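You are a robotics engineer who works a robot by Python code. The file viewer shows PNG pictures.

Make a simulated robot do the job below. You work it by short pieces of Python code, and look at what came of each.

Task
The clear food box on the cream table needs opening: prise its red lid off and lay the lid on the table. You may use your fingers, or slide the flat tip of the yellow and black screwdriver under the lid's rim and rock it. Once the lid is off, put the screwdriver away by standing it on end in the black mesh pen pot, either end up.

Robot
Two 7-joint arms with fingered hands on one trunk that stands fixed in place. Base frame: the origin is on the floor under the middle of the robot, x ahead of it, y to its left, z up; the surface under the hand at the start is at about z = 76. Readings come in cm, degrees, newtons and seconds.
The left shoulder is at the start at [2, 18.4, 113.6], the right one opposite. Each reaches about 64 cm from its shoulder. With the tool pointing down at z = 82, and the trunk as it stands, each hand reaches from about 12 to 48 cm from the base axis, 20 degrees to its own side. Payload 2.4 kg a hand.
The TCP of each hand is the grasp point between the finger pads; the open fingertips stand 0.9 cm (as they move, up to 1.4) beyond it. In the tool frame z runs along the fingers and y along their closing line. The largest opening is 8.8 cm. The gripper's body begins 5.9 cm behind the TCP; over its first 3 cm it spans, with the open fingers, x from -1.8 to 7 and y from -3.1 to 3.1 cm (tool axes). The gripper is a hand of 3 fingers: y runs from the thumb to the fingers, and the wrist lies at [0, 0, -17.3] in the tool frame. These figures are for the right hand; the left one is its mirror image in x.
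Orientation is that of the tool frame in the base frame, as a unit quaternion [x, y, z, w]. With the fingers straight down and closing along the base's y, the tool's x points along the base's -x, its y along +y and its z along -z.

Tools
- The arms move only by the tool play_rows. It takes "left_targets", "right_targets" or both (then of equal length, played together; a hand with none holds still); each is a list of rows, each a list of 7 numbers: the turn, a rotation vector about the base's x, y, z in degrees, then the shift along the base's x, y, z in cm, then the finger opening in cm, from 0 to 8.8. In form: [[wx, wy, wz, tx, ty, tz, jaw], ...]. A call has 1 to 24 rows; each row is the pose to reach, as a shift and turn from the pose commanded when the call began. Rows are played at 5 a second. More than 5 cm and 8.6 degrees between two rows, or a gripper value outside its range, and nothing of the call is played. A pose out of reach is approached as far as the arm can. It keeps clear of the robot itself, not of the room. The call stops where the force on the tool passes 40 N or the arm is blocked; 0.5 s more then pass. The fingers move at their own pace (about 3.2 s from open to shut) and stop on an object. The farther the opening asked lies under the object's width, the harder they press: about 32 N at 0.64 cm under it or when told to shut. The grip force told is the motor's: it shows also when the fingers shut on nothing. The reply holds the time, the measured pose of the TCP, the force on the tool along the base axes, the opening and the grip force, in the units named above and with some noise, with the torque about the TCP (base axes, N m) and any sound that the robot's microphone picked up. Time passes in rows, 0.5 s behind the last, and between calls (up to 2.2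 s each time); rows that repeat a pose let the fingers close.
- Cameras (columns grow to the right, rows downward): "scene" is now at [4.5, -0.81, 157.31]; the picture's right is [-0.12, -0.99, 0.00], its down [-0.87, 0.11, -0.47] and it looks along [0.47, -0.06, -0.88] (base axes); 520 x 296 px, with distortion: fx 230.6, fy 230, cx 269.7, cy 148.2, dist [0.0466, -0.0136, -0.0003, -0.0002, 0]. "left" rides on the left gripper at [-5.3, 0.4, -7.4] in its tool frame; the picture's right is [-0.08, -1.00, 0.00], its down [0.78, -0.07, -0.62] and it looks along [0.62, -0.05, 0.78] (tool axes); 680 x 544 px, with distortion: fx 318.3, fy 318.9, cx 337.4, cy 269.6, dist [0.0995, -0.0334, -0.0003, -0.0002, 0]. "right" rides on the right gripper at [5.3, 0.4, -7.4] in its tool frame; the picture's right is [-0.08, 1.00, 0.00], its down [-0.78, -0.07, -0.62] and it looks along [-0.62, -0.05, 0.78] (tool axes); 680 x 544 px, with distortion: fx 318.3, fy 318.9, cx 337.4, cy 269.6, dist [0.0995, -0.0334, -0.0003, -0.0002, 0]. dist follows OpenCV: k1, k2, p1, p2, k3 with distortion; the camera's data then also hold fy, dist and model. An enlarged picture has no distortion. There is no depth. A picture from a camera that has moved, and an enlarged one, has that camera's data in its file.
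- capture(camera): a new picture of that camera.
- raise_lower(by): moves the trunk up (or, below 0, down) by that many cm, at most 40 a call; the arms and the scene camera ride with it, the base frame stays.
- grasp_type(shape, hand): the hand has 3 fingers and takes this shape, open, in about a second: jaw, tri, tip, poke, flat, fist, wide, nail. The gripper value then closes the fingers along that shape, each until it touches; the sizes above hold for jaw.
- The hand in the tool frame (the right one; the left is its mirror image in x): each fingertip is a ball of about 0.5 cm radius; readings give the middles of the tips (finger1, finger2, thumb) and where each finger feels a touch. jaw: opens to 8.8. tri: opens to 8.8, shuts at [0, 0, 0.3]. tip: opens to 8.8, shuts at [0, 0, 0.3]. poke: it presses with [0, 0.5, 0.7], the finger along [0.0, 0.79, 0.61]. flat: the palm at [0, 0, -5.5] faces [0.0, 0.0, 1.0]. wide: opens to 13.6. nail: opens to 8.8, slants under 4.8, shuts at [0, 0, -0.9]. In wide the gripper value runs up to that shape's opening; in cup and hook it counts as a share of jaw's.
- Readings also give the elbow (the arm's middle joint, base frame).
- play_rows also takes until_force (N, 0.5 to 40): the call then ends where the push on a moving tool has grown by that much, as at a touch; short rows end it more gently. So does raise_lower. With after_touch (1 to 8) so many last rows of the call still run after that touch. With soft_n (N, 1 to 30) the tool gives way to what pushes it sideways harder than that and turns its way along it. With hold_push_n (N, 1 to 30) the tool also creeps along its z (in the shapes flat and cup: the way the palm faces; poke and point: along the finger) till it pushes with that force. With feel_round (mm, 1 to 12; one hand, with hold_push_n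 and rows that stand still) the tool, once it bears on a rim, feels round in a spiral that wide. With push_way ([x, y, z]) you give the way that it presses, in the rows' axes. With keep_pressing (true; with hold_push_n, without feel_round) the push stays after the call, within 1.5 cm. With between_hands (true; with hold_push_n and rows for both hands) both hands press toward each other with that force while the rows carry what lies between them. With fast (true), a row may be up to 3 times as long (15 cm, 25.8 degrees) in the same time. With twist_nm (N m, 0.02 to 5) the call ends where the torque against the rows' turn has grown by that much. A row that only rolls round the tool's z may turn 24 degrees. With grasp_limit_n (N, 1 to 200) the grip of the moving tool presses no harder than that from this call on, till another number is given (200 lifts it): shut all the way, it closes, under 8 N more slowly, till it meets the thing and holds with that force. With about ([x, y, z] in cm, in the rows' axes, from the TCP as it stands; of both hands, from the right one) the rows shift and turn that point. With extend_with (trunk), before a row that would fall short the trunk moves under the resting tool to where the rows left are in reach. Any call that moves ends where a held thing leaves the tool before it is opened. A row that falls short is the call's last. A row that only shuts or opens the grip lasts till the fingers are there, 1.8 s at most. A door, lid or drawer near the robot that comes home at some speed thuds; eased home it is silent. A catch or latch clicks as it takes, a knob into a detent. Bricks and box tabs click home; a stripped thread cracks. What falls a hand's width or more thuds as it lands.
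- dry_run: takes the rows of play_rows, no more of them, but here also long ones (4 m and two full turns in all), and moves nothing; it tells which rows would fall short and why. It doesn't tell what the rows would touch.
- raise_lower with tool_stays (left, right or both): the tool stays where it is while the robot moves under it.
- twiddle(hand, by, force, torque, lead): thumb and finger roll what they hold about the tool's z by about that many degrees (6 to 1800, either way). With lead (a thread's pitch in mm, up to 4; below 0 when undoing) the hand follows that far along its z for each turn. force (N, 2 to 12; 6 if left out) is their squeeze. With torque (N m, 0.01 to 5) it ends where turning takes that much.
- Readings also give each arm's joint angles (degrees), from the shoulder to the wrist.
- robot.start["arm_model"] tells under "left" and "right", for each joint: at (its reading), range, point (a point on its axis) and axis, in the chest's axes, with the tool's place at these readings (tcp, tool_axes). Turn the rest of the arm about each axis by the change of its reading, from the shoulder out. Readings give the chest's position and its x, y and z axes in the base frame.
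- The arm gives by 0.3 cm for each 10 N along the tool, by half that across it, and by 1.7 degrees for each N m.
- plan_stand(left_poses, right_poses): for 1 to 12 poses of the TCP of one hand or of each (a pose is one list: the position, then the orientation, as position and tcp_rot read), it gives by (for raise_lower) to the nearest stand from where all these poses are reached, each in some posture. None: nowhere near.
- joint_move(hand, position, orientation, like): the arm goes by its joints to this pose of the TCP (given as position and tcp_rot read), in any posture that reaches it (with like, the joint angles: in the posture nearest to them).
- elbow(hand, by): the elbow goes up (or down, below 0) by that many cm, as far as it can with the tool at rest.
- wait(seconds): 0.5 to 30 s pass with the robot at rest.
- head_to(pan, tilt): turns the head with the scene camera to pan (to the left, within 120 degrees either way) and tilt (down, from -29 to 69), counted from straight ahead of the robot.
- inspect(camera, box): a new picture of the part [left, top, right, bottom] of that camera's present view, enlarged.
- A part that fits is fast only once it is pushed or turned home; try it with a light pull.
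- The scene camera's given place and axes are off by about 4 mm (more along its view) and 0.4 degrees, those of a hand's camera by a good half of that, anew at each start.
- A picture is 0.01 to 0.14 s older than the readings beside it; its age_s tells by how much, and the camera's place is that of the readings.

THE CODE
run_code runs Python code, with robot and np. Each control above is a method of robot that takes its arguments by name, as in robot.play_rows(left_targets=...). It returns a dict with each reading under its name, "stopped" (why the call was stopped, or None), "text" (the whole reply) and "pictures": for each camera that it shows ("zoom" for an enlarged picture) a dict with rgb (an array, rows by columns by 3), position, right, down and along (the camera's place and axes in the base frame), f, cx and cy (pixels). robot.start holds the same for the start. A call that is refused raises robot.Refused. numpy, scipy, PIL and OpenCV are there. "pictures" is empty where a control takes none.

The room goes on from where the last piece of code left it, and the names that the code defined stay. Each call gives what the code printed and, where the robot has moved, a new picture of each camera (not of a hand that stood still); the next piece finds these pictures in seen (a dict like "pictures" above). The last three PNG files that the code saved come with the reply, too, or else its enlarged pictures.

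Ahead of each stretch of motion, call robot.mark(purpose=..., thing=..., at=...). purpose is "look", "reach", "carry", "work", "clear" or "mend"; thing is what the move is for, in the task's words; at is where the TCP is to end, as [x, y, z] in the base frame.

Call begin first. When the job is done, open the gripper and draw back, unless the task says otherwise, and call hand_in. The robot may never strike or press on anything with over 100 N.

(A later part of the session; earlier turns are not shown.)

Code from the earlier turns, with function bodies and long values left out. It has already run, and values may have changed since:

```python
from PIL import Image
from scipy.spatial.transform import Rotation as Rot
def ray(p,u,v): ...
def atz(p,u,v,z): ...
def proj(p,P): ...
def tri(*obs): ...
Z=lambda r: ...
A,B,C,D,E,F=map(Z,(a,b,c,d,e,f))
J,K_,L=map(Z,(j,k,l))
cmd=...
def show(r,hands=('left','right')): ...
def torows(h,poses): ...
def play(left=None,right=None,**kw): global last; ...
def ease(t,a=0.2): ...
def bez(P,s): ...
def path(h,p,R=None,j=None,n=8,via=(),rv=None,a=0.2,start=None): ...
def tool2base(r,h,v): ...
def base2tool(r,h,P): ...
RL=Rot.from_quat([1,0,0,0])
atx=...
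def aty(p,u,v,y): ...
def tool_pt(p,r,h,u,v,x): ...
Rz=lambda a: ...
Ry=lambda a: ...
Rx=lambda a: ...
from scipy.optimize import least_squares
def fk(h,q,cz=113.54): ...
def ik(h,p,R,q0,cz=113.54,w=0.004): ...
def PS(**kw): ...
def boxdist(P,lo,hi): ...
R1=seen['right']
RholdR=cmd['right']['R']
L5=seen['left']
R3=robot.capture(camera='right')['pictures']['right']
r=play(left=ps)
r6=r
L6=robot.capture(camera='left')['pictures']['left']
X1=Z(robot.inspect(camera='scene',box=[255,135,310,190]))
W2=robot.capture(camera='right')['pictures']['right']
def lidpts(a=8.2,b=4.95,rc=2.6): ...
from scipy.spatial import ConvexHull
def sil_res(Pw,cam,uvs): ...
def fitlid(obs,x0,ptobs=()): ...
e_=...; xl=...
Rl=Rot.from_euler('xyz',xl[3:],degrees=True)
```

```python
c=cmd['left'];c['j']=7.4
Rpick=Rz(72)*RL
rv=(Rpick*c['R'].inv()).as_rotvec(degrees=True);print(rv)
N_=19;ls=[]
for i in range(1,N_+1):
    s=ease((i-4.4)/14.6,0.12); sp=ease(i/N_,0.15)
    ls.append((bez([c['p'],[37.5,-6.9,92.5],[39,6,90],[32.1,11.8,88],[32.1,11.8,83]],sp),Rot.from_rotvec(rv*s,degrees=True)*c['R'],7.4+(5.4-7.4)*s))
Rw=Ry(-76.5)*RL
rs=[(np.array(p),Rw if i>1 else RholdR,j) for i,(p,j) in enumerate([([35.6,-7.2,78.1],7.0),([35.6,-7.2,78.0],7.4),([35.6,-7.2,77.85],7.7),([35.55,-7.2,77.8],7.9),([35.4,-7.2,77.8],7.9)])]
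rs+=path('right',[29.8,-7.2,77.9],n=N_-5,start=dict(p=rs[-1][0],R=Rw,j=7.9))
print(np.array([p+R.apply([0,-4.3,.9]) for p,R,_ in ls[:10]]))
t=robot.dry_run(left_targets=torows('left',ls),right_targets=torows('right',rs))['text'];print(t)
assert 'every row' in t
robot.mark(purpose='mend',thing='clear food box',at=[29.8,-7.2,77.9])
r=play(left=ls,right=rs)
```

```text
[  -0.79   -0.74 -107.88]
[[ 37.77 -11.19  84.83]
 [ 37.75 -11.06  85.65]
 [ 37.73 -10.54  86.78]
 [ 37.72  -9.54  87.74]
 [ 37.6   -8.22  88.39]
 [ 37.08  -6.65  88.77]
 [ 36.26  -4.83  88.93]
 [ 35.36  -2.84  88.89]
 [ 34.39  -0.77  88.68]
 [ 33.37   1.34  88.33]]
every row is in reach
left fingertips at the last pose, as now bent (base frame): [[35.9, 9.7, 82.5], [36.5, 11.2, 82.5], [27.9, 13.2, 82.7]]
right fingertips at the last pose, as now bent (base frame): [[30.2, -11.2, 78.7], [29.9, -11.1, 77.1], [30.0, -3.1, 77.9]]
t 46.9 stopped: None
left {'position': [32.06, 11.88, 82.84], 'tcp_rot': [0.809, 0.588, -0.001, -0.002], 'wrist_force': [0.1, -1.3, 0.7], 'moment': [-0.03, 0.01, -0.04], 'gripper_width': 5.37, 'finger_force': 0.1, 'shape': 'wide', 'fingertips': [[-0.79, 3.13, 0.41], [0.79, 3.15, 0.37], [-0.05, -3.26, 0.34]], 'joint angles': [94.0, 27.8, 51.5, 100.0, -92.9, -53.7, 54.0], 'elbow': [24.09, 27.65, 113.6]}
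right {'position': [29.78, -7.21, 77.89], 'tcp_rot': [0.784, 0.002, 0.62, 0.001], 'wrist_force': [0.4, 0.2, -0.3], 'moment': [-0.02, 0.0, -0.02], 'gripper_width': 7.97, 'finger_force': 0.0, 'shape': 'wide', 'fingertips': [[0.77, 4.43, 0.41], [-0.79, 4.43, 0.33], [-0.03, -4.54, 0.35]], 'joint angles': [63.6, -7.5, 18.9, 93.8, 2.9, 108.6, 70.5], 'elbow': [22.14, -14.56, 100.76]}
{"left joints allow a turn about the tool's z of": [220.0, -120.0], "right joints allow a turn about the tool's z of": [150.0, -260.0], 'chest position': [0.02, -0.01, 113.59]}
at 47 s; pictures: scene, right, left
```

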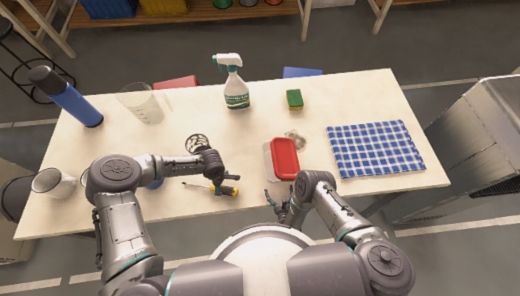

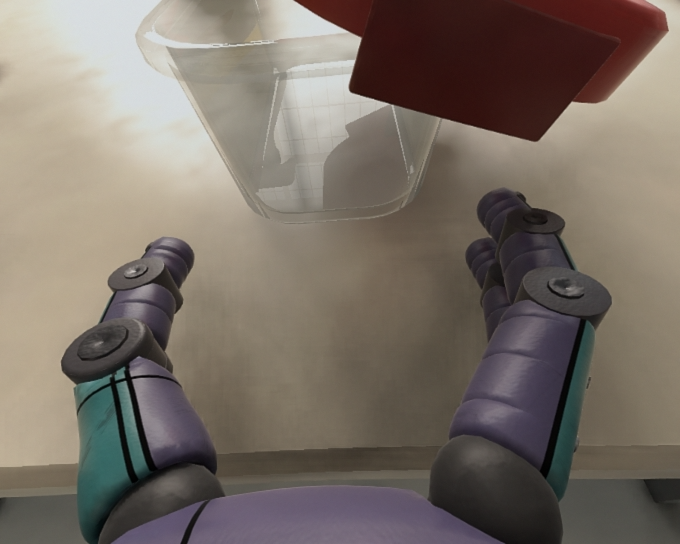

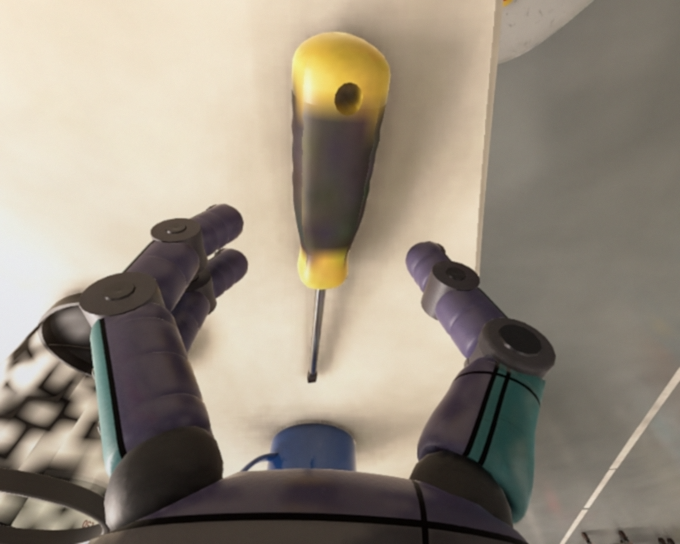

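```python
R7=seen['right'];L7=seen['left'];r7=r
t1,t2,t3=atx(R7,349,91,31.42),atx(R7,538,143,31.42),atx(R7,620,38,31.42);print(t1,t2,t3,np.degrees(np.arctan2(t1[2]-t2[2],t1[1]-t2[1])))
Rlid=Rx(23)*RL;nl=Rx(23).apply([0,0,1])
pg=xl[:3]+0.75*nl;pre=pg+3.3*nl;print(pg,pre)
c=cmd['right'];rv=(Rlid*c['R'].inv()).as_rotvec(degrees=True)
N_=16;rs=[]
for i in range(1,N_+1):
    s=ease(i/13.5,0.2);sp=ease(i/N_,0.2)
    rs.append((bez([c['p'],[27.5,-7.2,85],[30,-10,91],[39.8,-13.0,88.5],pre],sp),Rot.from_rotvec(rv*s,degrees=True)*c['R'],7.9+(12-7.9)*ease((i-3)/11)))
def liddist(P):
    return boxdist(Rl.inv().apply(P-xl[:3]),[-8.5,-5,0],[8.5,5,2.3])
for p,R,j in rs:
    w=j/2+.5;pts=[p+R.apply(v) for v in [(0.8,w,.2),(-.8,w,.2),(0,-w,.2),(7,0,-6.5),(-1.8,0,-5.5)]]
    print(p,round(j,1),round(min(map(liddist,pts)),1),round(min(boxdist(P,[32,-11.8,76],[48,-2.3,83]) for P in pts),1))
t=robot.dry_run(right_targets=torows('right',rs))['text'];print(t)
```

```text
[31.42 -7.73 81.5 ] [ 31.42 -12.47  79.77] [ 31.42 -13.12  81.91] 20.09978091306793
[ 39.82 -10.7   81.91] [ 39.82 -11.99  84.94]
[29.69 -7.2  78.25] 7.9 2.0 1.9
[29.42 -7.24 79.27] 7.9 1.5 2.1
[29.15 -7.39 80.9 ] 7.9 1.5 2.2
[29.13 -7.72 82.82] 8.0 1.4 2.1
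[29.48 -8.18 84.5 ] 8.3 1.8 2.3
[30.17 -8.74 85.89] 8.8 2.2 2.9
[31.18 -9.36 86.95] 9.3 3.0 3.5
[ 32.43 -10.    87.68] 9.7 3.8 4.3
[ 33.85 -10.63  88.05] 10.2 4.3 5.0
[ 35.36 -11.2   88.08] 10.6 4.4 5.6
[ 36.84 -11.67  87.79] 11.1 4.2 5.9
[ 38.17 -12.01  87.21] 11.6 3.8 6.2
[ 39.19 -12.17  86.39] 11.9 3.2 5.7
[ 39.69 -12.13  85.62] 12.0 2.6 5.0
[ 39.81 -12.04  85.12] 12.0 2.3 4.5
[ 39.82 -11.99  84.94] 12.0 2.1 4.3
every row is in reach
right fingertips at the last pose, as now bent (base frame): [[40.6, -15.9, 82.9], [39.0, -15.8, 82.9], [39.7, -7.6, 86.5]]
at 47 s; pictures: scene
```

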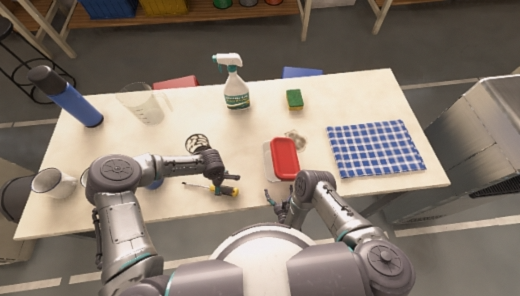

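```python
Rlid=Rx(21)*RL;nl=Rx(21).apply([0,0,1])
pg=np.array([39.85,-10.43,81.45])+0.75*nl;pre=pg+3.3*nl
rv=(Rlid*c['R'].inv()).as_rotvec(degrees=True);rs=[]
for i in range(1,N_+1):
    s=ease(i/13.5,0.2);sp=ease(i/N_,0.2)
    rs.append((bez([c['p'],[27.0,-7.2,85],[30,-10,91],[39.8,-13.0,88.8],pre],sp),Rot.from_rotvec(rv*s,degrees=True)*c['R'],7.9+(12-7.9)*ease((i-3)/11)))
t=robot.dry_run(right_targets=torows('right',rs))['text'];assert 'every row' in t,t
robot.mark(purpose='mend',thing='red lid',at=list(map(float,pg)))
r=play(right=rs)
X2=Z(robot.inspect(camera='scene',box=[255,130,315,190]))
```

```text
t 50.4 stopped: None
right {'position': [39.94, -11.7, 85.22], 'tcp_rot': [0.983, 0.0, 0.003, -0.181], 'wrist_force': [0.6, 0.6, 0.2], 'moment': [-0.03, 0.0, -0.01], 'gripper_width': 12.04, 'finger_force': 0.1, 'shape': 'wide', 'fingertips': [[0.75, 6.43, -0.54], [-0.75, 6.48, -0.62], [0.01, -6.67, -0.81]], 'joint angles': [108.2, 2.6, 4.9, 75.6, 27.1, -35.7, 66.5], 'elbow': [25.64, -19.15, 118.37]}
{"right joints allow a turn about the tool's z of": [120.0, -290.0], 'chest position': [0.03, -0.02, 113.59]}
at 50 s; pictures: scene, right, 112_zoom.png
```

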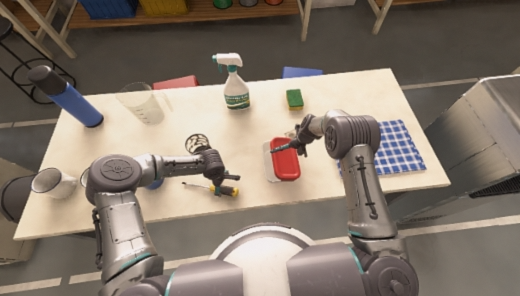

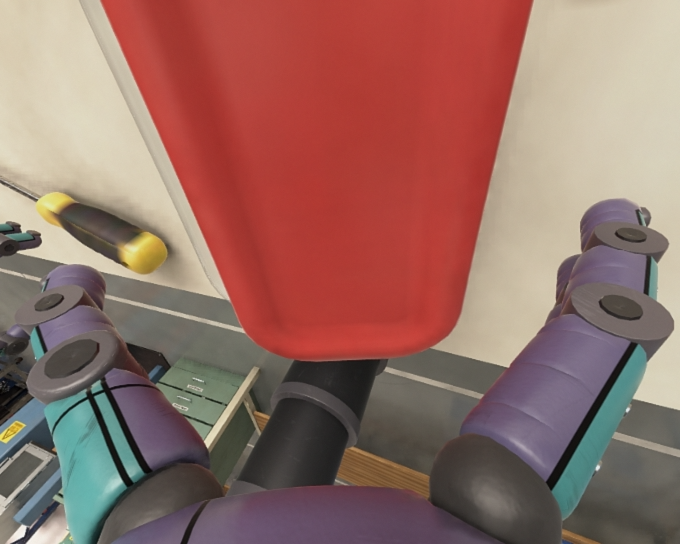

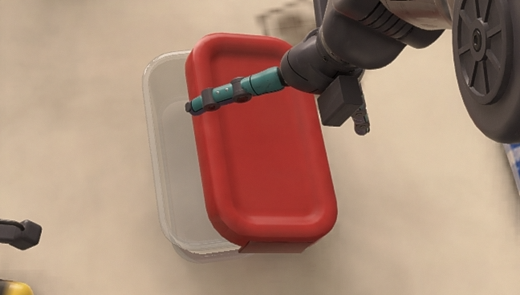

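```python
R8=seen['right'];r8=r
xl,e_=fitlid([(R8,[(101,0),(170,157),(235,310),(532,0),(497,160),(464,305),(350,360),(268,349),(440,343)]),(X2,[(186,70),(207,210),(225,237),(230,33),(337,205),(328,160)]),(R7,[(668,28),(608,99),(320,17)])],xl,[(R7,(349,91),[-8.45,2.45,-1]),(R7,(538,143),[-8.45,-2.45,-1]),(R7,(620,38),[-8.45,-2.45,1.3])])
print(xl,e_);Rl=Rot.from_euler('xyz',xl[3:],degrees=True)
for v in [(0,4.95,0),(0,-4.95,0),(0,4.95,1.85),(0,-4.95,1.85)]: print(v,base2tool(r8,'right',Rl.apply(v)+xl[:3]))
print('tips seen',tool_pt(R7,r7,'right',501,212,0.77),tool_pt(R7,r7,'right',170,258,0),r7['right_fingertips'])
```

```text
[ 39.98 -10.44  81.58  21.2   -0.69   0.36] 0.07180707757278947
(0, 4.95, 0) [-0.03 -4.83  3.82]
(0, -4.95, 0) [0.06 5.07 3.88]
(0, 4.95, 1.85) [-0.04 -4.81  1.97]
(0, -4.95, 1.85) [0.05 5.08 2.03]
tips seen [0.77 4.4  0.31] [ 0.   -5.06  0.35] [[0.77, 4.43, 0.41], [-0.79, 4.43, 0.33], [-0.03, -4.54, 0.35]]
at 50 s; pictures: none, as the robot has not moved
```

```python
pg=cmd['right']['p']+Rlid.apply([0,0.2,3.2]);print(pg)
robot.mark(purpose='mend',thing='red lid',at=list(map(float,pg)))
rs=path('right',pg,j=11.1,n=5)+[(pg,Rlid,8.0)]
r=play(right=rs,grasp_limit_n=4)
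```

```text
[ 39.85 -10.92  82.17]
t 52.6 stopped: None
right {'position': [39.85, -10.85, 82.38], 'tcp_rot': [0.983, 0.0, 0.003, -0.181], 'wrist_force': [-1.2, 0.3, 0.7], 'moment': [0.01, 0.0, 0.01], 'gripper_width': 9.86, 'finger_force': 4.0, 'shape': 'wide', 'fingertips': [[0.79, 5.41, 0.0], [-0.78, 5.48, -0.07], [0.02, -5.48, -0.04]], 'touch': [[0.81, 4.79, -0.77], [-0.74, 4.73, -0.74], [-0.02, -4.93, -0.6]], 'joint angles': [101.9, 1.3, 5.7, 70.7, 27.6, -34.0, 66.5], 'elbow': [25.89, -18.74, 116.13]}
{"right joints allow a turn about the tool's z of": [120.0, -290.0], 'chest position': [0.03, -0.02, 113.59]}
at 53 s; pictures: scene, right
```

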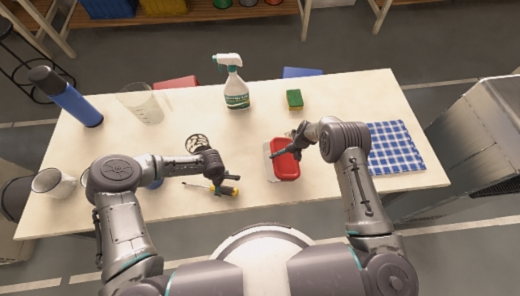

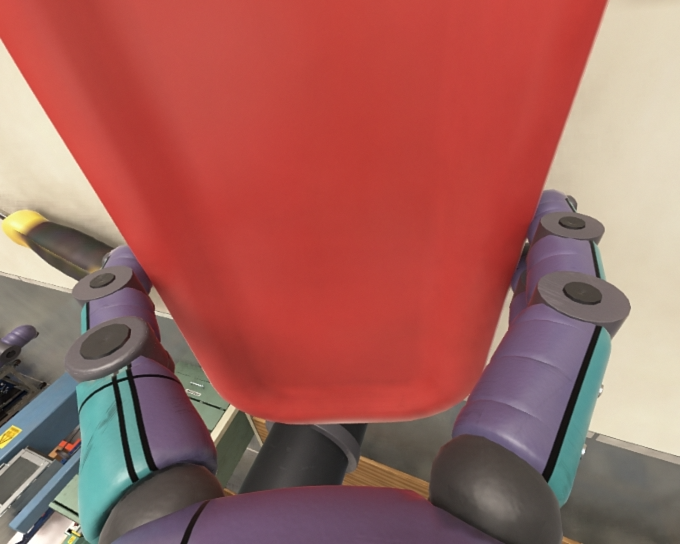

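```python
robot.mark(purpose='carry',thing='red lid',at=[35.8,-21.3,77.1])
W=[(39.85,-11.05,82.55,21),(39.85,-11.7,83.15,20),(39.85,-13.2,83.6,18),(39.85,-15.3,83.8,16),(39.75,-17.6,83.8,14),(39.2,-19.6,83.1,10),(38.2,-20.8,81.6,6),(37.0,-21.2,80.0,2),(36.1,-21.3,78.7,0),(35.8,-21.3,77.8,0),(35.8,-21.3,77.3,0),(35.8,-21.3,77.1,0)]
r=play(right=[(np.array(w[:3]),Rx(w[3])*RL,8.0) for w in W])
```

```text
t 55.4 stopped: None
right {'position': [35.61, -21.22, 77.29], 'tcp_rot': [1.0, -0.001, 0.003, -0.001], 'wrist_force': [-0.8, -2.4, 5.7], 'moment': [0.06, 0.0, -0.02], 'gripper_width': 10.02, 'finger_force': 3.5, 'shape': 'wide', 'fingertips': [[0.77, 5.47, 0.0], [-0.86, 5.42, -0.06], [0.02, -5.48, -0.04]], 'touch': [[0.82, 4.91, -1.05], [-0.7, 4.94, -0.87], [0.03, -4.92, -0.87]], 'joint angles': [98.2, -0.8, -7.7, 79.6, 23.1, -19.9, 68.0], 'elbow': [26.19, -18.47, 114.47]}
{"right joints allow a turn about the tool's z of": [130.0, -300.0], 'chest position': [-0.02, -0.01, 113.6]}
at 55 s; pictures: scene, right
```

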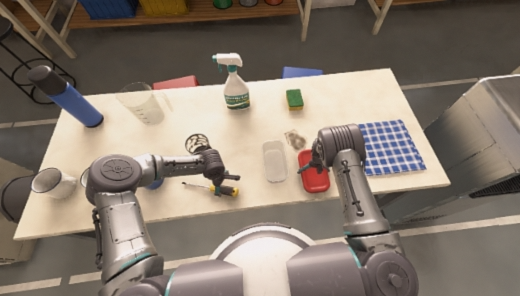

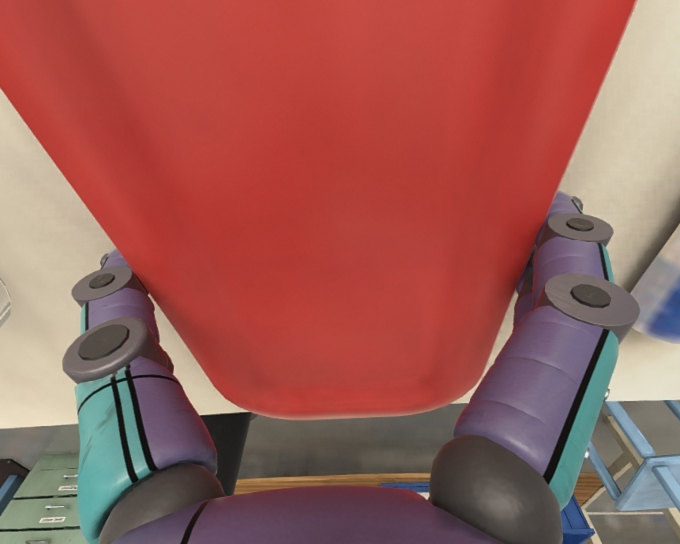

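```python
robot.mark(purpose='clear',thing='red lid',at=[33,-24,92])
p0=cmd['right']['p']
rs=[(p0,RL,11.6)]+path('right',[33,-24,92],j=11.6,n=8,via=[p0+[0,0,8]],start=dict(p=p0,R=RL,j=11.6))
r=play(right=rs)
X3=Z(robot.inspect(camera='scene',box=[170,115,345,215]))
L8=robot.capture(camera='left')['pictures']['left']
hp=[atz(L8,*uv,77.9) for uv in [(292,78),(391,82),(294,180),(372,184),(298,272),(346,274)]];tp=atz(L8,311,382,76.7)
print([(hp[i]+hp[i+1])/2 for i in (0,2,4)],tp,[base2tool(r,'left',(hp[i]+hp[i+1])/2) for i in (0,2,4)],base2tool(r,'left',tp))
q0=np.array(r['left_joint angles']);print(q0)
for az in (-75,-60,-45,-30,0):
    Rp=Rz(az+180)*Ry(85)*RL
    st=dict(p=np.array([32.1,11.8,78.1]),R=Rpick,j=2)
    pp=path('left',[47.8,19.9,103.5],R=Rp,n=20,via=[[32,11.8,95],[40,16,105]],start=st)+[(np.array([47.8,19.9,93]),Rp,2)]
    q=q0.copy();out=[]
    for p,R,_ in pp:
        q,e_=ik('left',p,R,q);out.append(np.r_[q,e_])
    out=np.array(out);print(az,Rp.apply([0,0,1]),round(np.degrees((Rp*Rpick.inv()).magnitude())),out[10].round(0),out[-2].round(0),out[-1].round(0),out[:,7].max().round(2))
    print('   ',robot.dry_run(left_targets=torows('left',[(st['p'],Rpick,2)]+pp))['text'].split('\n')[0])
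```

```text
t 59.4 stopped: None
right {'position': [32.83, -24.02, 92.28], 'tcp_rot': [1.0, -0.001, 0.002, -0.001], 'wrist_force': [1.0, -0.3, 0.6], 'moment': [0.0, 0.0, -0.03], 'gripper_width': 11.54, 'finger_force': 0.0, 'shape': 'wide', 'fingertips': [[0.76, 6.29, -0.59], [-0.84, 6.32, -0.49], [0.01, -6.29, -0.64]], 'joint angles': [133.0, 0.5, -12.8, 107.3, 19.8, -27.6, 63.2], 'elbow': [21.16, -19.05, 128.12]}
{"right joints allow a turn about the tool's z of": [140.0, -300.0], 'chest position': [0.02, -0.02, 113.59]}
[array([31.14,  8.54, 77.9 ]), array([32.22, 11.85, 77.9 ]), array([33.88, 16.35, 77.9 ])] [37.62 27.24 76.7 ] [array([-3.46,  0.16,  4.94]), array([0.03, 0.18, 4.95]), array([4.82, 0.38, 4.96])] [16.33  0.61  6.18]
[ 94.   27.8  51.6 100.  -92.8 -53.7  54.1]
-75 [ 0.26 -0.96 -0.09] 90 [ 93.  58.  79.  91. -44. -56.  13.   0.] [ 76.  37.  99.  28.  -9. -83.  -9.   0.] [ 64.  28. 100.  13.  -7. -85. -23.   2.] 1.87
    left hand would fall short: row 22 (row 22: the arm is stretched; short by 8.2 cm and 0.0 degrees; the last pose is in reach with the trunk moved by -10.0 cm; with extend_with the robot looks for a place from which the rows are in reach)
-60 [ 0.5  -0.86 -0.09] 95 [ 95.  63.  76. 100. -51. -45.  24.   0.] [ 70.  54. 102.  66.  -8. -49.  -7.   0.] [ 57.  41. 105.  42.  -4. -60. -23.   0.] 0.01
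    every row is in reach
-45 [ 0.7  -0.7  -0.09] 102 [ 99.  66.  71. 109. -64. -34.  39.   0.] [ 60.  61. 112.  86. -14. -22.  -1.   0.] [ 42.  49. 123.  69.  -9. -32. -22.   0.] 0.01
    every row is in reach
-30 [ 0.86 -0.5  -0.09] 110 [105.  67.  65. 117. -87. -27.  66.   0.] [  47.   61.  127.  100. -132.   -7.  113.    0.] [  37.   52.  123.   84. -137.   10.  108.    0.] 0.04
    every row is in reach
0 [ 1.   -0.   -0.09] 129 [  98.   67.   71.  129. -139.  -41.  120.    0.] [  37.   47.  147.  111. -164.  -48.  135.    4.] [  26.   42.  147.   94. -164.  -23.  126.    5.] 5.41
    every row is in reach
at 59 s; pictures: scene, right, 119_zoom.png
```

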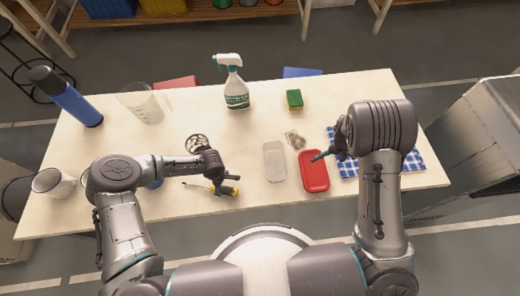

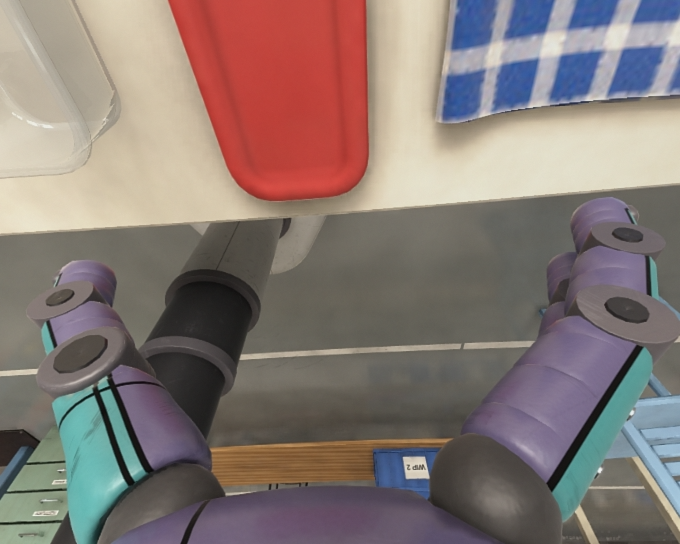

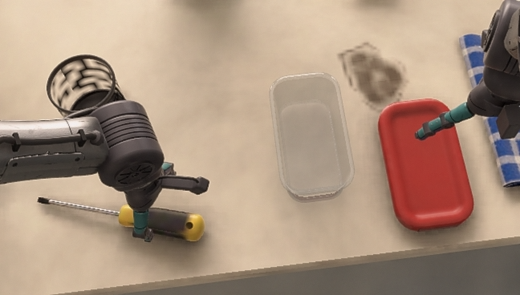

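```python
Rpick=Rz(71)*RL;pk=np.array([32.05,11.55,78.15])
robot.mark(purpose='reach',thing='yellow and black screwdriver',at=list(pk))
r=play(left=path('left',pk,R=Rpick,j=4.5,n=6)+[(pk,Rpick,2.0)],grasp_limit_n=200)
```

```text
t 62.0 stopped: None
left {'position': [32.04, 11.61, 78.19], 'tcp_rot': [0.813, 0.583, -0.001, -0.003], 'wrist_force': [-0.9, 0.3, 1.1], 'moment': [-0.04, 0.01, 0.0], 'gripper_width': 2.8, 'finger_force': 31.9, 'shape': 'wide', 'fingertips': [[-0.81, 1.9, 0.29], [0.81, 1.95, 0.31], [-0.01, -1.68, 0.16]], 'touch': [[-0.75, 1.66, 0.39], [0.81, 1.58, 0.41], [-0.03, -1.45, 0.26]], 'joint angles': [86.7, 23.4, 49.0, 91.9, -95.5, -48.2, 52.9], 'elbow': [24.7, 26.14, 110.34]}
{"left joints allow a turn about the tool's z of": [220.0, -120.0], 'chest position': [0.01, -0.02, 113.59]}
at 62 s; pictures: scene, left
```

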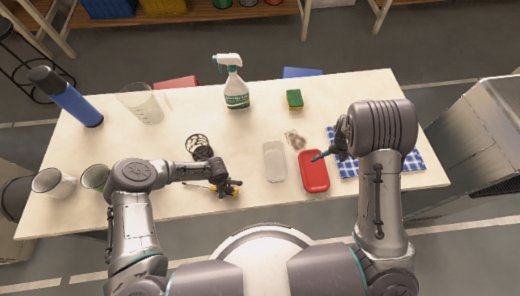

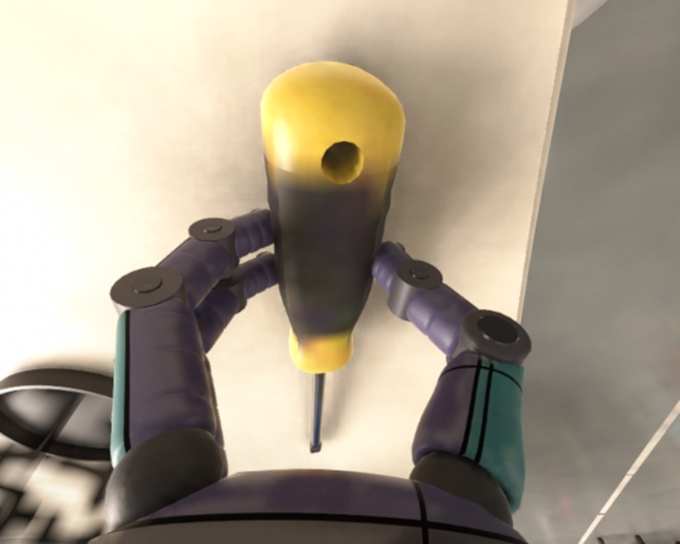

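```python
Rp=Rz(-52+180)*Ry(83)*RL
c=cmd['left'];rv=(Rp*c['R'].inv()).as_rotvec(degrees=True);N_=22;ls=[]
top=np.array([47.8,19.9,104.3])
for i in range(1,N_+1):
    s=ease((i-3)/18,0.2);sp=ease(i/N_,0.2)
    ls.append((bez([c['p'],[32,11.5,94],[37,14,107],top],sp),Rot.from_rotvec(rv*s,degrees=True)*c['R'],2.0))
tips=np.array([p+R.apply([16.5,0,2.3]) for p,R,_ in ls]);print(tips)
assert all(t_[2]>87 or (np.hypot(t_[0]-47.8,t_[1]-19.9)>7 and t_[1]<29.5) for t_ in tips)
t=robot.dry_run(left_targets=torows('left',ls+[(np.array([47.8,19.9,92.5]),Rp,2.0)]))['text'];assert 'every row' in t,t
robot.mark(purpose='carry',thing='yellow and black screwdriver',at=[47.8,19.9,93.1])
r=play(left=ls);r9=r
Z1=Z(robot.inspect(camera='left',box=[220,370,400,500]))
Z2=Z(robot.inspect(camera='scene',box=[150,85,235,175]))
```

```text
[[37.42 27.15 76.16]
 [37.43 27.15 77.07]
 [37.46 27.17 78.58]
 [37.45 27.23 80.45]
 [37.32 27.33 82.3 ]
 [37.08 27.41 83.69]
 [36.76 27.35 84.58]
 [36.54 27.14 85.3 ]
 [36.49 26.8  85.93]
 [36.6  26.33 86.48]
 [36.9  25.75 86.94]
 [37.39 25.07 87.33]
 [38.06 24.31 87.65]
 [38.94 23.49 87.89]
 [40.03 22.63 88.06]
 [41.32 21.75 88.16]
 [42.83 20.87 88.17]
 [44.51 20.1  88.1 ]
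 [45.99 19.64 87.97]
 [47.1  19.47 87.82]
 [47.76 19.57 87.69]
 [47.97 19.69 87.64]]
t 66.8 stopped: None
left {'position': [47.74, 20.06, 104.18], 'tcp_rot': [0.33, 0.673, -0.29, 0.594], 'wrist_force': [-0.9, -0.6, -0.1], 'moment': [0.0, -0.01, 0.03], 'gripper_width': 2.78, 'finger_force': 32.0, 'shape': 'wide', 'fingertips': [[-0.81, 1.9, 0.29], [0.77, 1.77, 0.29], [-0.01, -1.68, 0.16]], 'touch': [[-0.79, 1.67, 0.24], [0.71, 1.65, 0.44], [-0.05, -1.51, 0.22]], 'joint angles': [72.6, 60.0, 98.6, 78.2, -7.8, -33.9, -4.2], 'elbow': [15.61, 37.97, 109.7]}
{"left joints allow a turn about the tool's z of": [190.0, -220.0], 'chest position': [0.03, -0.01, 113.69]}
at 67 s; pictures: scene, left, 131_zoom.png, 132_zoom.png
```

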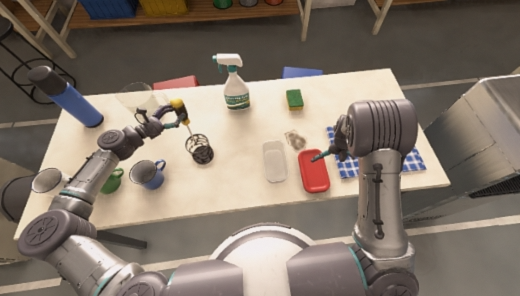

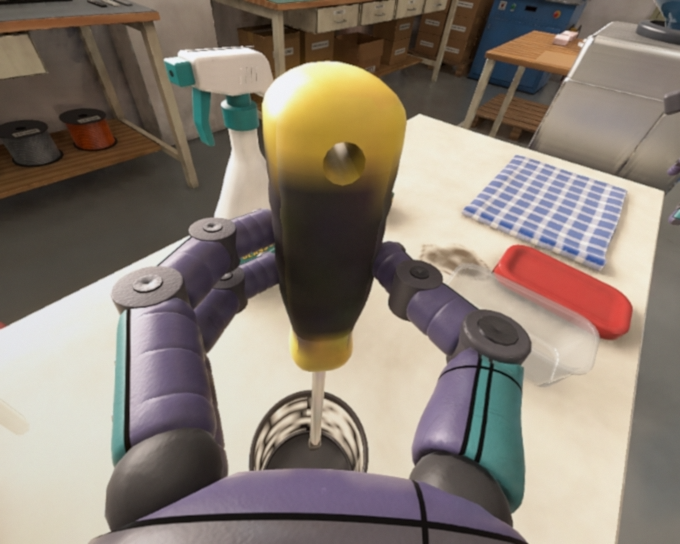

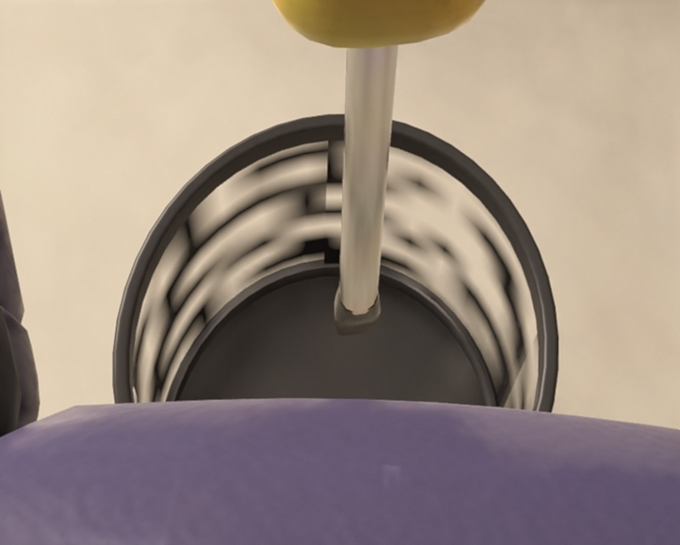

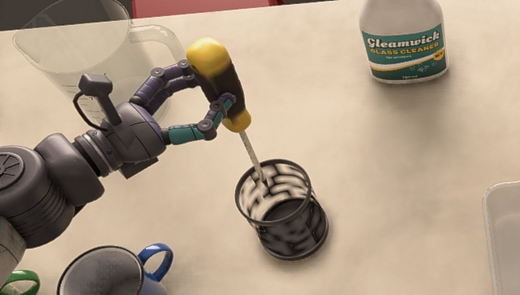

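```python
tp,e_=tri((Z1,358,331),(Z2,266,191));print('tip',tp,e_,base2tool(r9,'left',tp))
o,d=ray(Z1,358,331);print('tip by length',tool_pt(Z1,r9,'left',358,331,16.5))
cl,e_=tri((Z1,372,45),(Z2,243,131));print('collar',cl,e_,base2tool(r9,'left',cl))
def circ(P):
    P=np.array(P)[:,:2];s=np.linalg.lstsq(np.c_[2*P,np.ones(len(P))],(P**2).sum(1),rcond=None)[0];return s[:2],np.sqrt(s[2]+s[:2]@s[:2]).round(2)
for z in (85,85.5,86):
    print(z,'inner',circ([atz(Z1,*uv,z) for uv in [(131,385),(148,290),(200,200),(320,141),(450,170),(520,265),(540,370)]]),'outer',circ([atz(Z1,*uv,z) for uv in [(113,380),(335,114),(558,360),(180,192),(480,165)]]),'scene',circ([atz(J,*uv,z) for uv in [(156,118),(321,100),(250,39),(222,182)]]))
print('floor',circ([atz(Z1,*uv,76.6) for uv in [(180,398),(240,312),(330,277),(430,305),(483,400)]]))
```

```text
tip [47.63 20.21 86.51] [0.29, 0.29] [17.55 -0.02  2.02]
tip by length [16.5   0.05  1.89]
collar [48.28 19.81 96.45] [0.06, 0.06] [7.6  0.26 1.49]
85 inner (array([48.29, 19.97]), np.float64(3.78)) outer (array([48.38, 19.84]), np.float64(4.14)) scene (array([48.05, 19.98]), np.float64(4.18))
85.5 inner (array([48.21, 20.08]), np.float64(3.71)) outer (array([48.3 , 19.95]), np.float64(4.06)) scene (array([47.75, 19.84]), np.float64(4.15))
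86 inner (array([48.12, 20.19]), np.float64(3.63)) outer (array([48.21, 20.06]), np.float64(3.98)) scene (array([47.45, 19.7 ]), np.float64(4.12))
floor (array([48.28, 19.94]), np.float64(3.78))
at 67 s; pictures: none, as the robot has not moved
```

```python
u=np.array([np.cos(np.radians(-52)),np.sin(np.radians(-52)),0]);tipT=np.array([16.4,0.05,1.88])
Rf=Rz(128)*Ry(72.2)*RL;c=cmd['left']
t0=c['p']+c['R'].apply(tipT);t1=np.array([48.25,19.95,77.6])+1.4*u
ls=[];N_=10
for i in range(1,N_+1):
    s=ease(i/N_,0.25);R=Rz(128)*Ry(83+(72.2-83)*s)*RL
    ls.append((t0+(t1-t0)*s-R.apply(tipT),R,2.0))
pe=ls[-1][0];ls2=[(pe-[0,0,0.2*i],Rf,2.0) for i in range(1,10)]
t=robot.dry_run(left_targets=torows('left',ls+ls2))['text'];print(pe,t);assert 'every row' in t
robot.mark(purpose='carry',thing='yellow and black screwdriver',at=list(map(float,pe-[0,0,1.1])))
r=play(left=ls)
if not r['stopped']: r=play(left=ls2,until_force=2.5)
Z3=Z(robot.inspect(camera='left',box=[200,310,440,500]))
Z4=Z(robot.inspect(camera='scene',box=[165,105,235,172]))
```

```text
[51.06 16.28 93.79] every row is in reach
left fingertips at the last pose, as now bent (base frame): [[52.9, 17.0, 92.6], [52.5, 17.4, 91.1], [49.7, 15.2, 91.9]]
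t 69.1 stopped: None
left {'position': [51.0, 16.32, 93.76], 'tcp_rot': [0.354, 0.725, -0.26, 0.53], 'wrist_force': [-0.9, -0.1, -0.6], 'moment': [0.0, 0.03, 0.01], 'gripper_width': 2.78, 'finger_force': 31.9, 'shape': 'wide', 'fingertips': [[-0.81, 1.9, 0.29], [0.77, 1.77, 0.29], [-0.06, -1.84, 0.21]], 'touch': [[-0.8, 1.69, 0.3], [0.7, 1.66, 0.32], [0.0, -1.48, 0.37]], 'joint angles': [67.3, 42.0, 95.0, 57.1, -14.2, -34.7, -5.8], 'elbow': [20.21, 32.71, 106.16]}
{"left joints allow a turn about the tool's z of": [190.0, -210.0], 'chest position': [0.03, -0.01, 113.62]}
t 71.1 stopped: stopped in row 7 (left hand): the force on the tool changed by as much as was asked; the commanded pose now lies on the row's line, as far along as the tool got
left {'position': [51.11, 16.17, 92.74], 'tcp_rot': [0.354, 0.726, -0.26, 0.53], 'wrist_force': [0.6, -0.1, 0.5], 'moment': [0.02, 0.02, -0.01], 'gripper_width': 2.78, 'finger_force': 32.4, 'shape': 'wide', 'fingertips': [[-0.81, 1.9, 0.29], [0.77, 1.77, 0.29], [-0.06, -1.84, 0.21]], 'touch': [[-0.83, 1.61, 0.29], [0.7, 1.65, 0.31], [0.07, -1.58, 0.32]], 'joint angles': [65.6, 40.6, 95.7, 54.6, -13.4, -35.6, -8.0], 'elbow': [20.25, 32.16, 105.73]}
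{"left joints allow a turn about the tool's z of": [180.0, -210.0], 'chest position': [0.01, -0.01, 113.62], 'stopped in row 7 (left hand)': "the force on the tool changed by as much as was asked; the commanded pose now lies on the row's line, as far along as the tool got"}
at 71 s; pictures: scene, left, 137_zoom.png, 138_zoom.png
```

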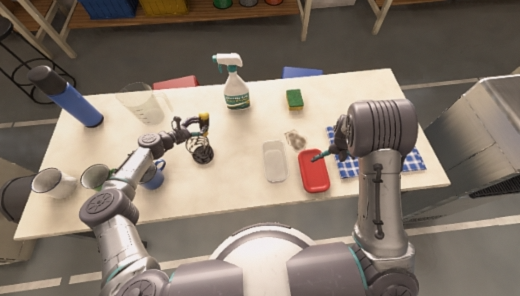

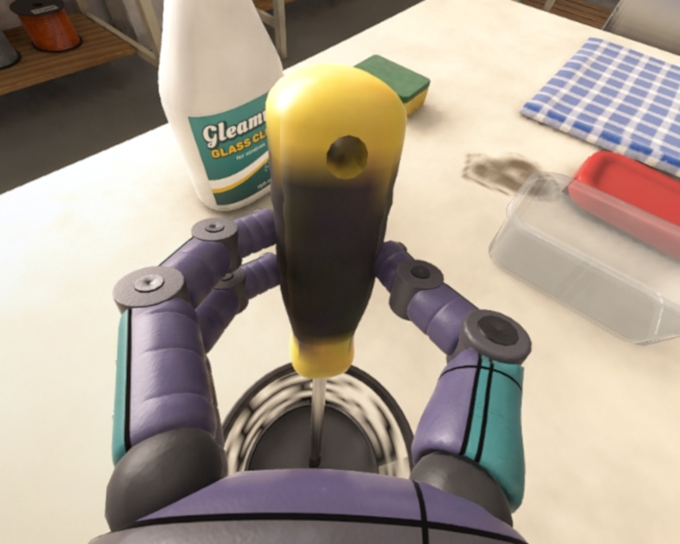

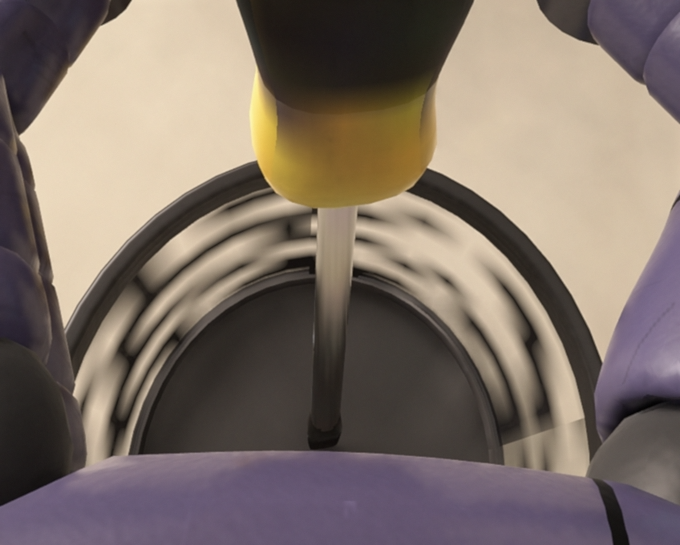

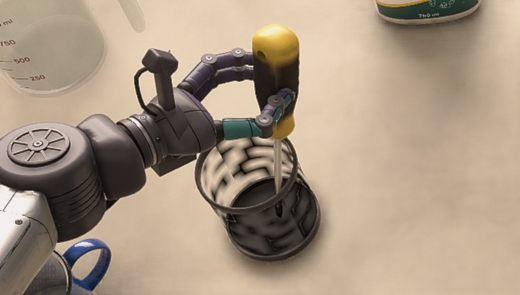

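```python
r10=r
tT=tool_pt(Z3,r,'left',323,447,16.4);tB=tool2base(r,'left',tT);gB=tool2base(r,'left',[0,0.05,0.2])
cc,rr=circ([atz(Z3,*uv,85.1) for uv in [(80,370),(150,262),(270,193),(420,197),(520,275),(580,390)]]);print(cc,rr)
ax=(gB-tB)/np.linalg.norm(gB-tB);sr=tB+ax*(85.1-tB[2])/ax[2]
print(tT,tB,'tip off centre',(tB[:2]-cc)@u[:2],'shaft at rim',np.linalg.norm(sr[:2]-cc),'lean',np.degrees(np.arccos(ax[2])))
```

```text
[48.16 19.98] 3.72
[16.4  -0.02  0.65] [48.39 19.58 76.92] tip off centre 0.4533256954497375 shaft at rim 2.8175119744640638 lean 16.11984764562426
at 71 s; pictures: none, as the robot has not moved
```

```python
c=cmd['left'];p1=c['p']+0.5*u
robot.mark(purpose='carry',thing='yellow and black screwdriver',at=list(map(float,p1)))
r=play(left=[(c['p']+0.25*u,c['R'],2.0),(p1,c['R'],2.0),(p1,c['R'],6.0)])
Z5=Z(robot.inspect(camera='scene',box=[165,105,235,172]))
```

```text
t 73.2 stopped: None
left {'position': [51.33, 15.92, 92.66], 'tcp_rot': [0.354, 0.725, -0.26, 0.53], 'wrist_force': [0.9, 0.0, -0.1], 'moment': [-0.01, 0.03, 0.0], 'gripper_width': 5.89, 'finger_force': 0.1, 'shape': 'wide', 'fingertips': [[-0.85, 3.48, 0.41], [0.75, 3.56, 0.27], [-0.06, -3.54, 0.15]], 'joint angles': [65.8, 39.9, 95.6, 54.0, -13.4, -35.4, -7.9], 'elbow': [20.51, 31.87, 105.71]}
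{"left joints allow a turn about the tool's z of": [180.0, -210.0], 'chest position': [0.02, -0.01, 113.62]}
at 73 s; pictures: scene, left, 141_zoom.png
```

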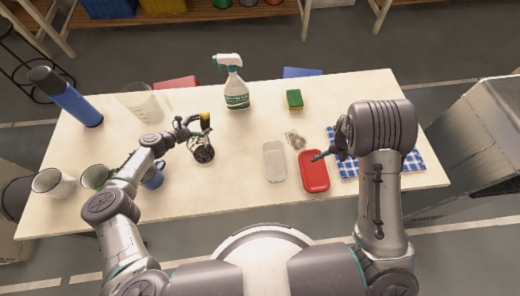

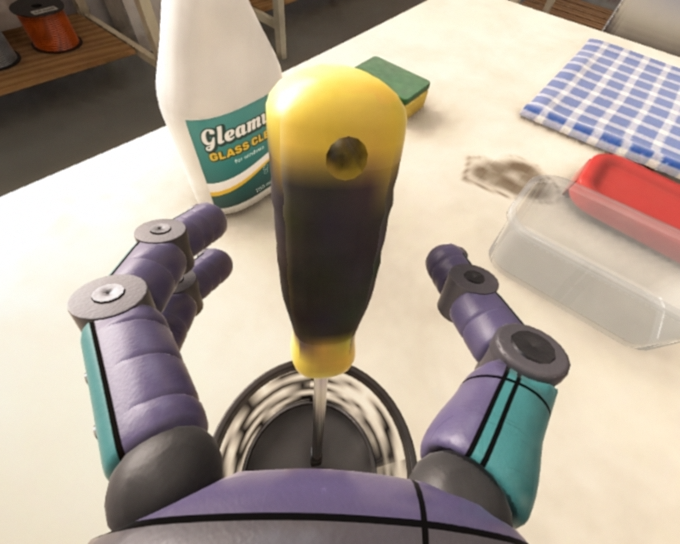

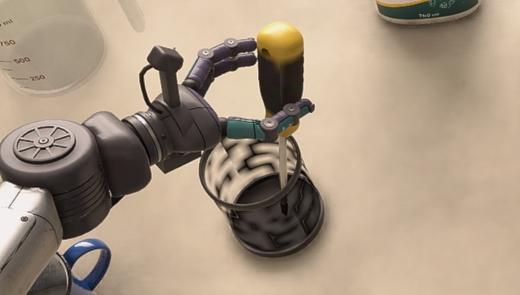

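```python
c=cmd['left'];back=-c['R'].apply([0,0,1]);pe=c['p']+12*back+[-3,0,4]
ls=path('left',pe,j=8.8,n=9,via=[c['p']+8*back])
robot.mark(purpose='clear',thing='yellow and black screwdriver',at=list(map(float,pe)))
r=play(left=ls)
r=robot.wait(seconds=1.5);print(r.get('heard'))
Z6=Z(robot.inspect(camera='scene',box=[165,105,235,172]))
Z7=Z(robot.inspect(camera='scene',box=[120,90,350,215]))
```

```text
t 75.3 stopped: None
left {'position': [41.24, 24.96, 100.37], 'tcp_rot': [0.354, 0.725, -0.261, 0.53], 'wrist_force': [-0.2, -0.6, 0.2], 'moment': [-0.01, 0.03, -0.01], 'gripper_width': 8.8, 'finger_force': 0.1, 'shape': 'wide', 'fingertips': [[-0.88, 4.89, 0.4], [0.89, 5.02, 0.26], [0.02, -4.97, 0.34]], 'joint angles': [73.1, 76.4, 92.1, 91.5, -15.0, -35.3, 0.4], 'elbow': [9.71, 40.97, 111.26]}
{"left joints allow a turn about the tool's z of": [190.0, -220.0], 'chest position': [0.01, -0.01, 113.62]}
None
at 77 s; pictures: scene, left, 145_zoom.png, 146_zoom.png
```

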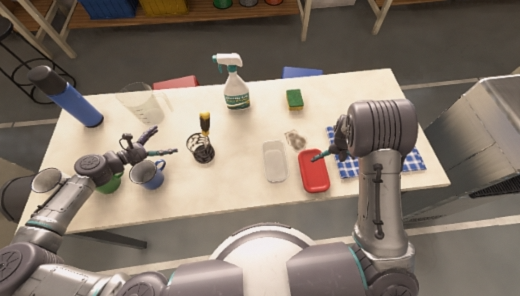

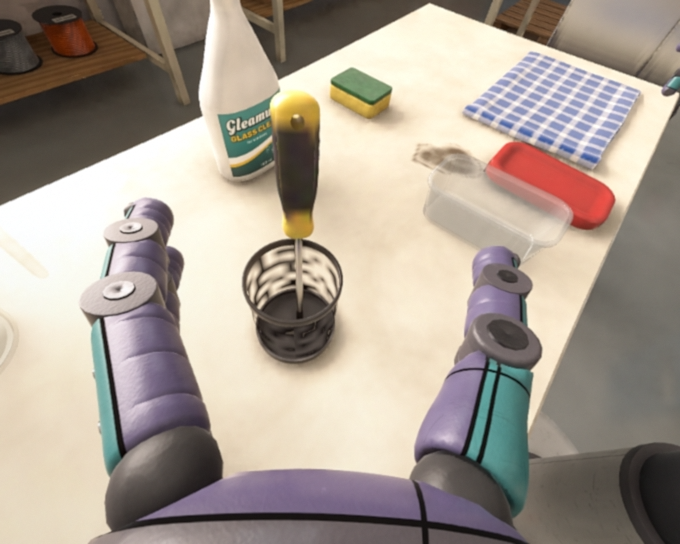

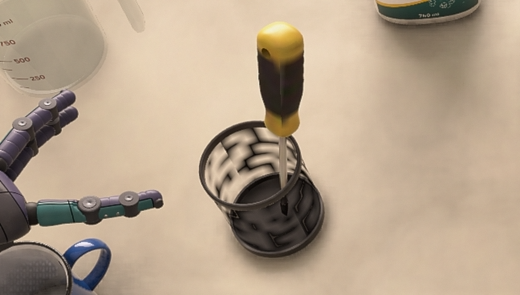

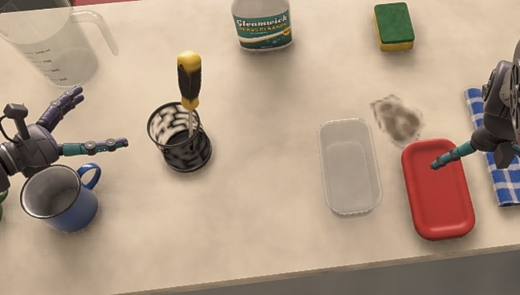

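Request:
hand_in()

```text
Handed in.
```

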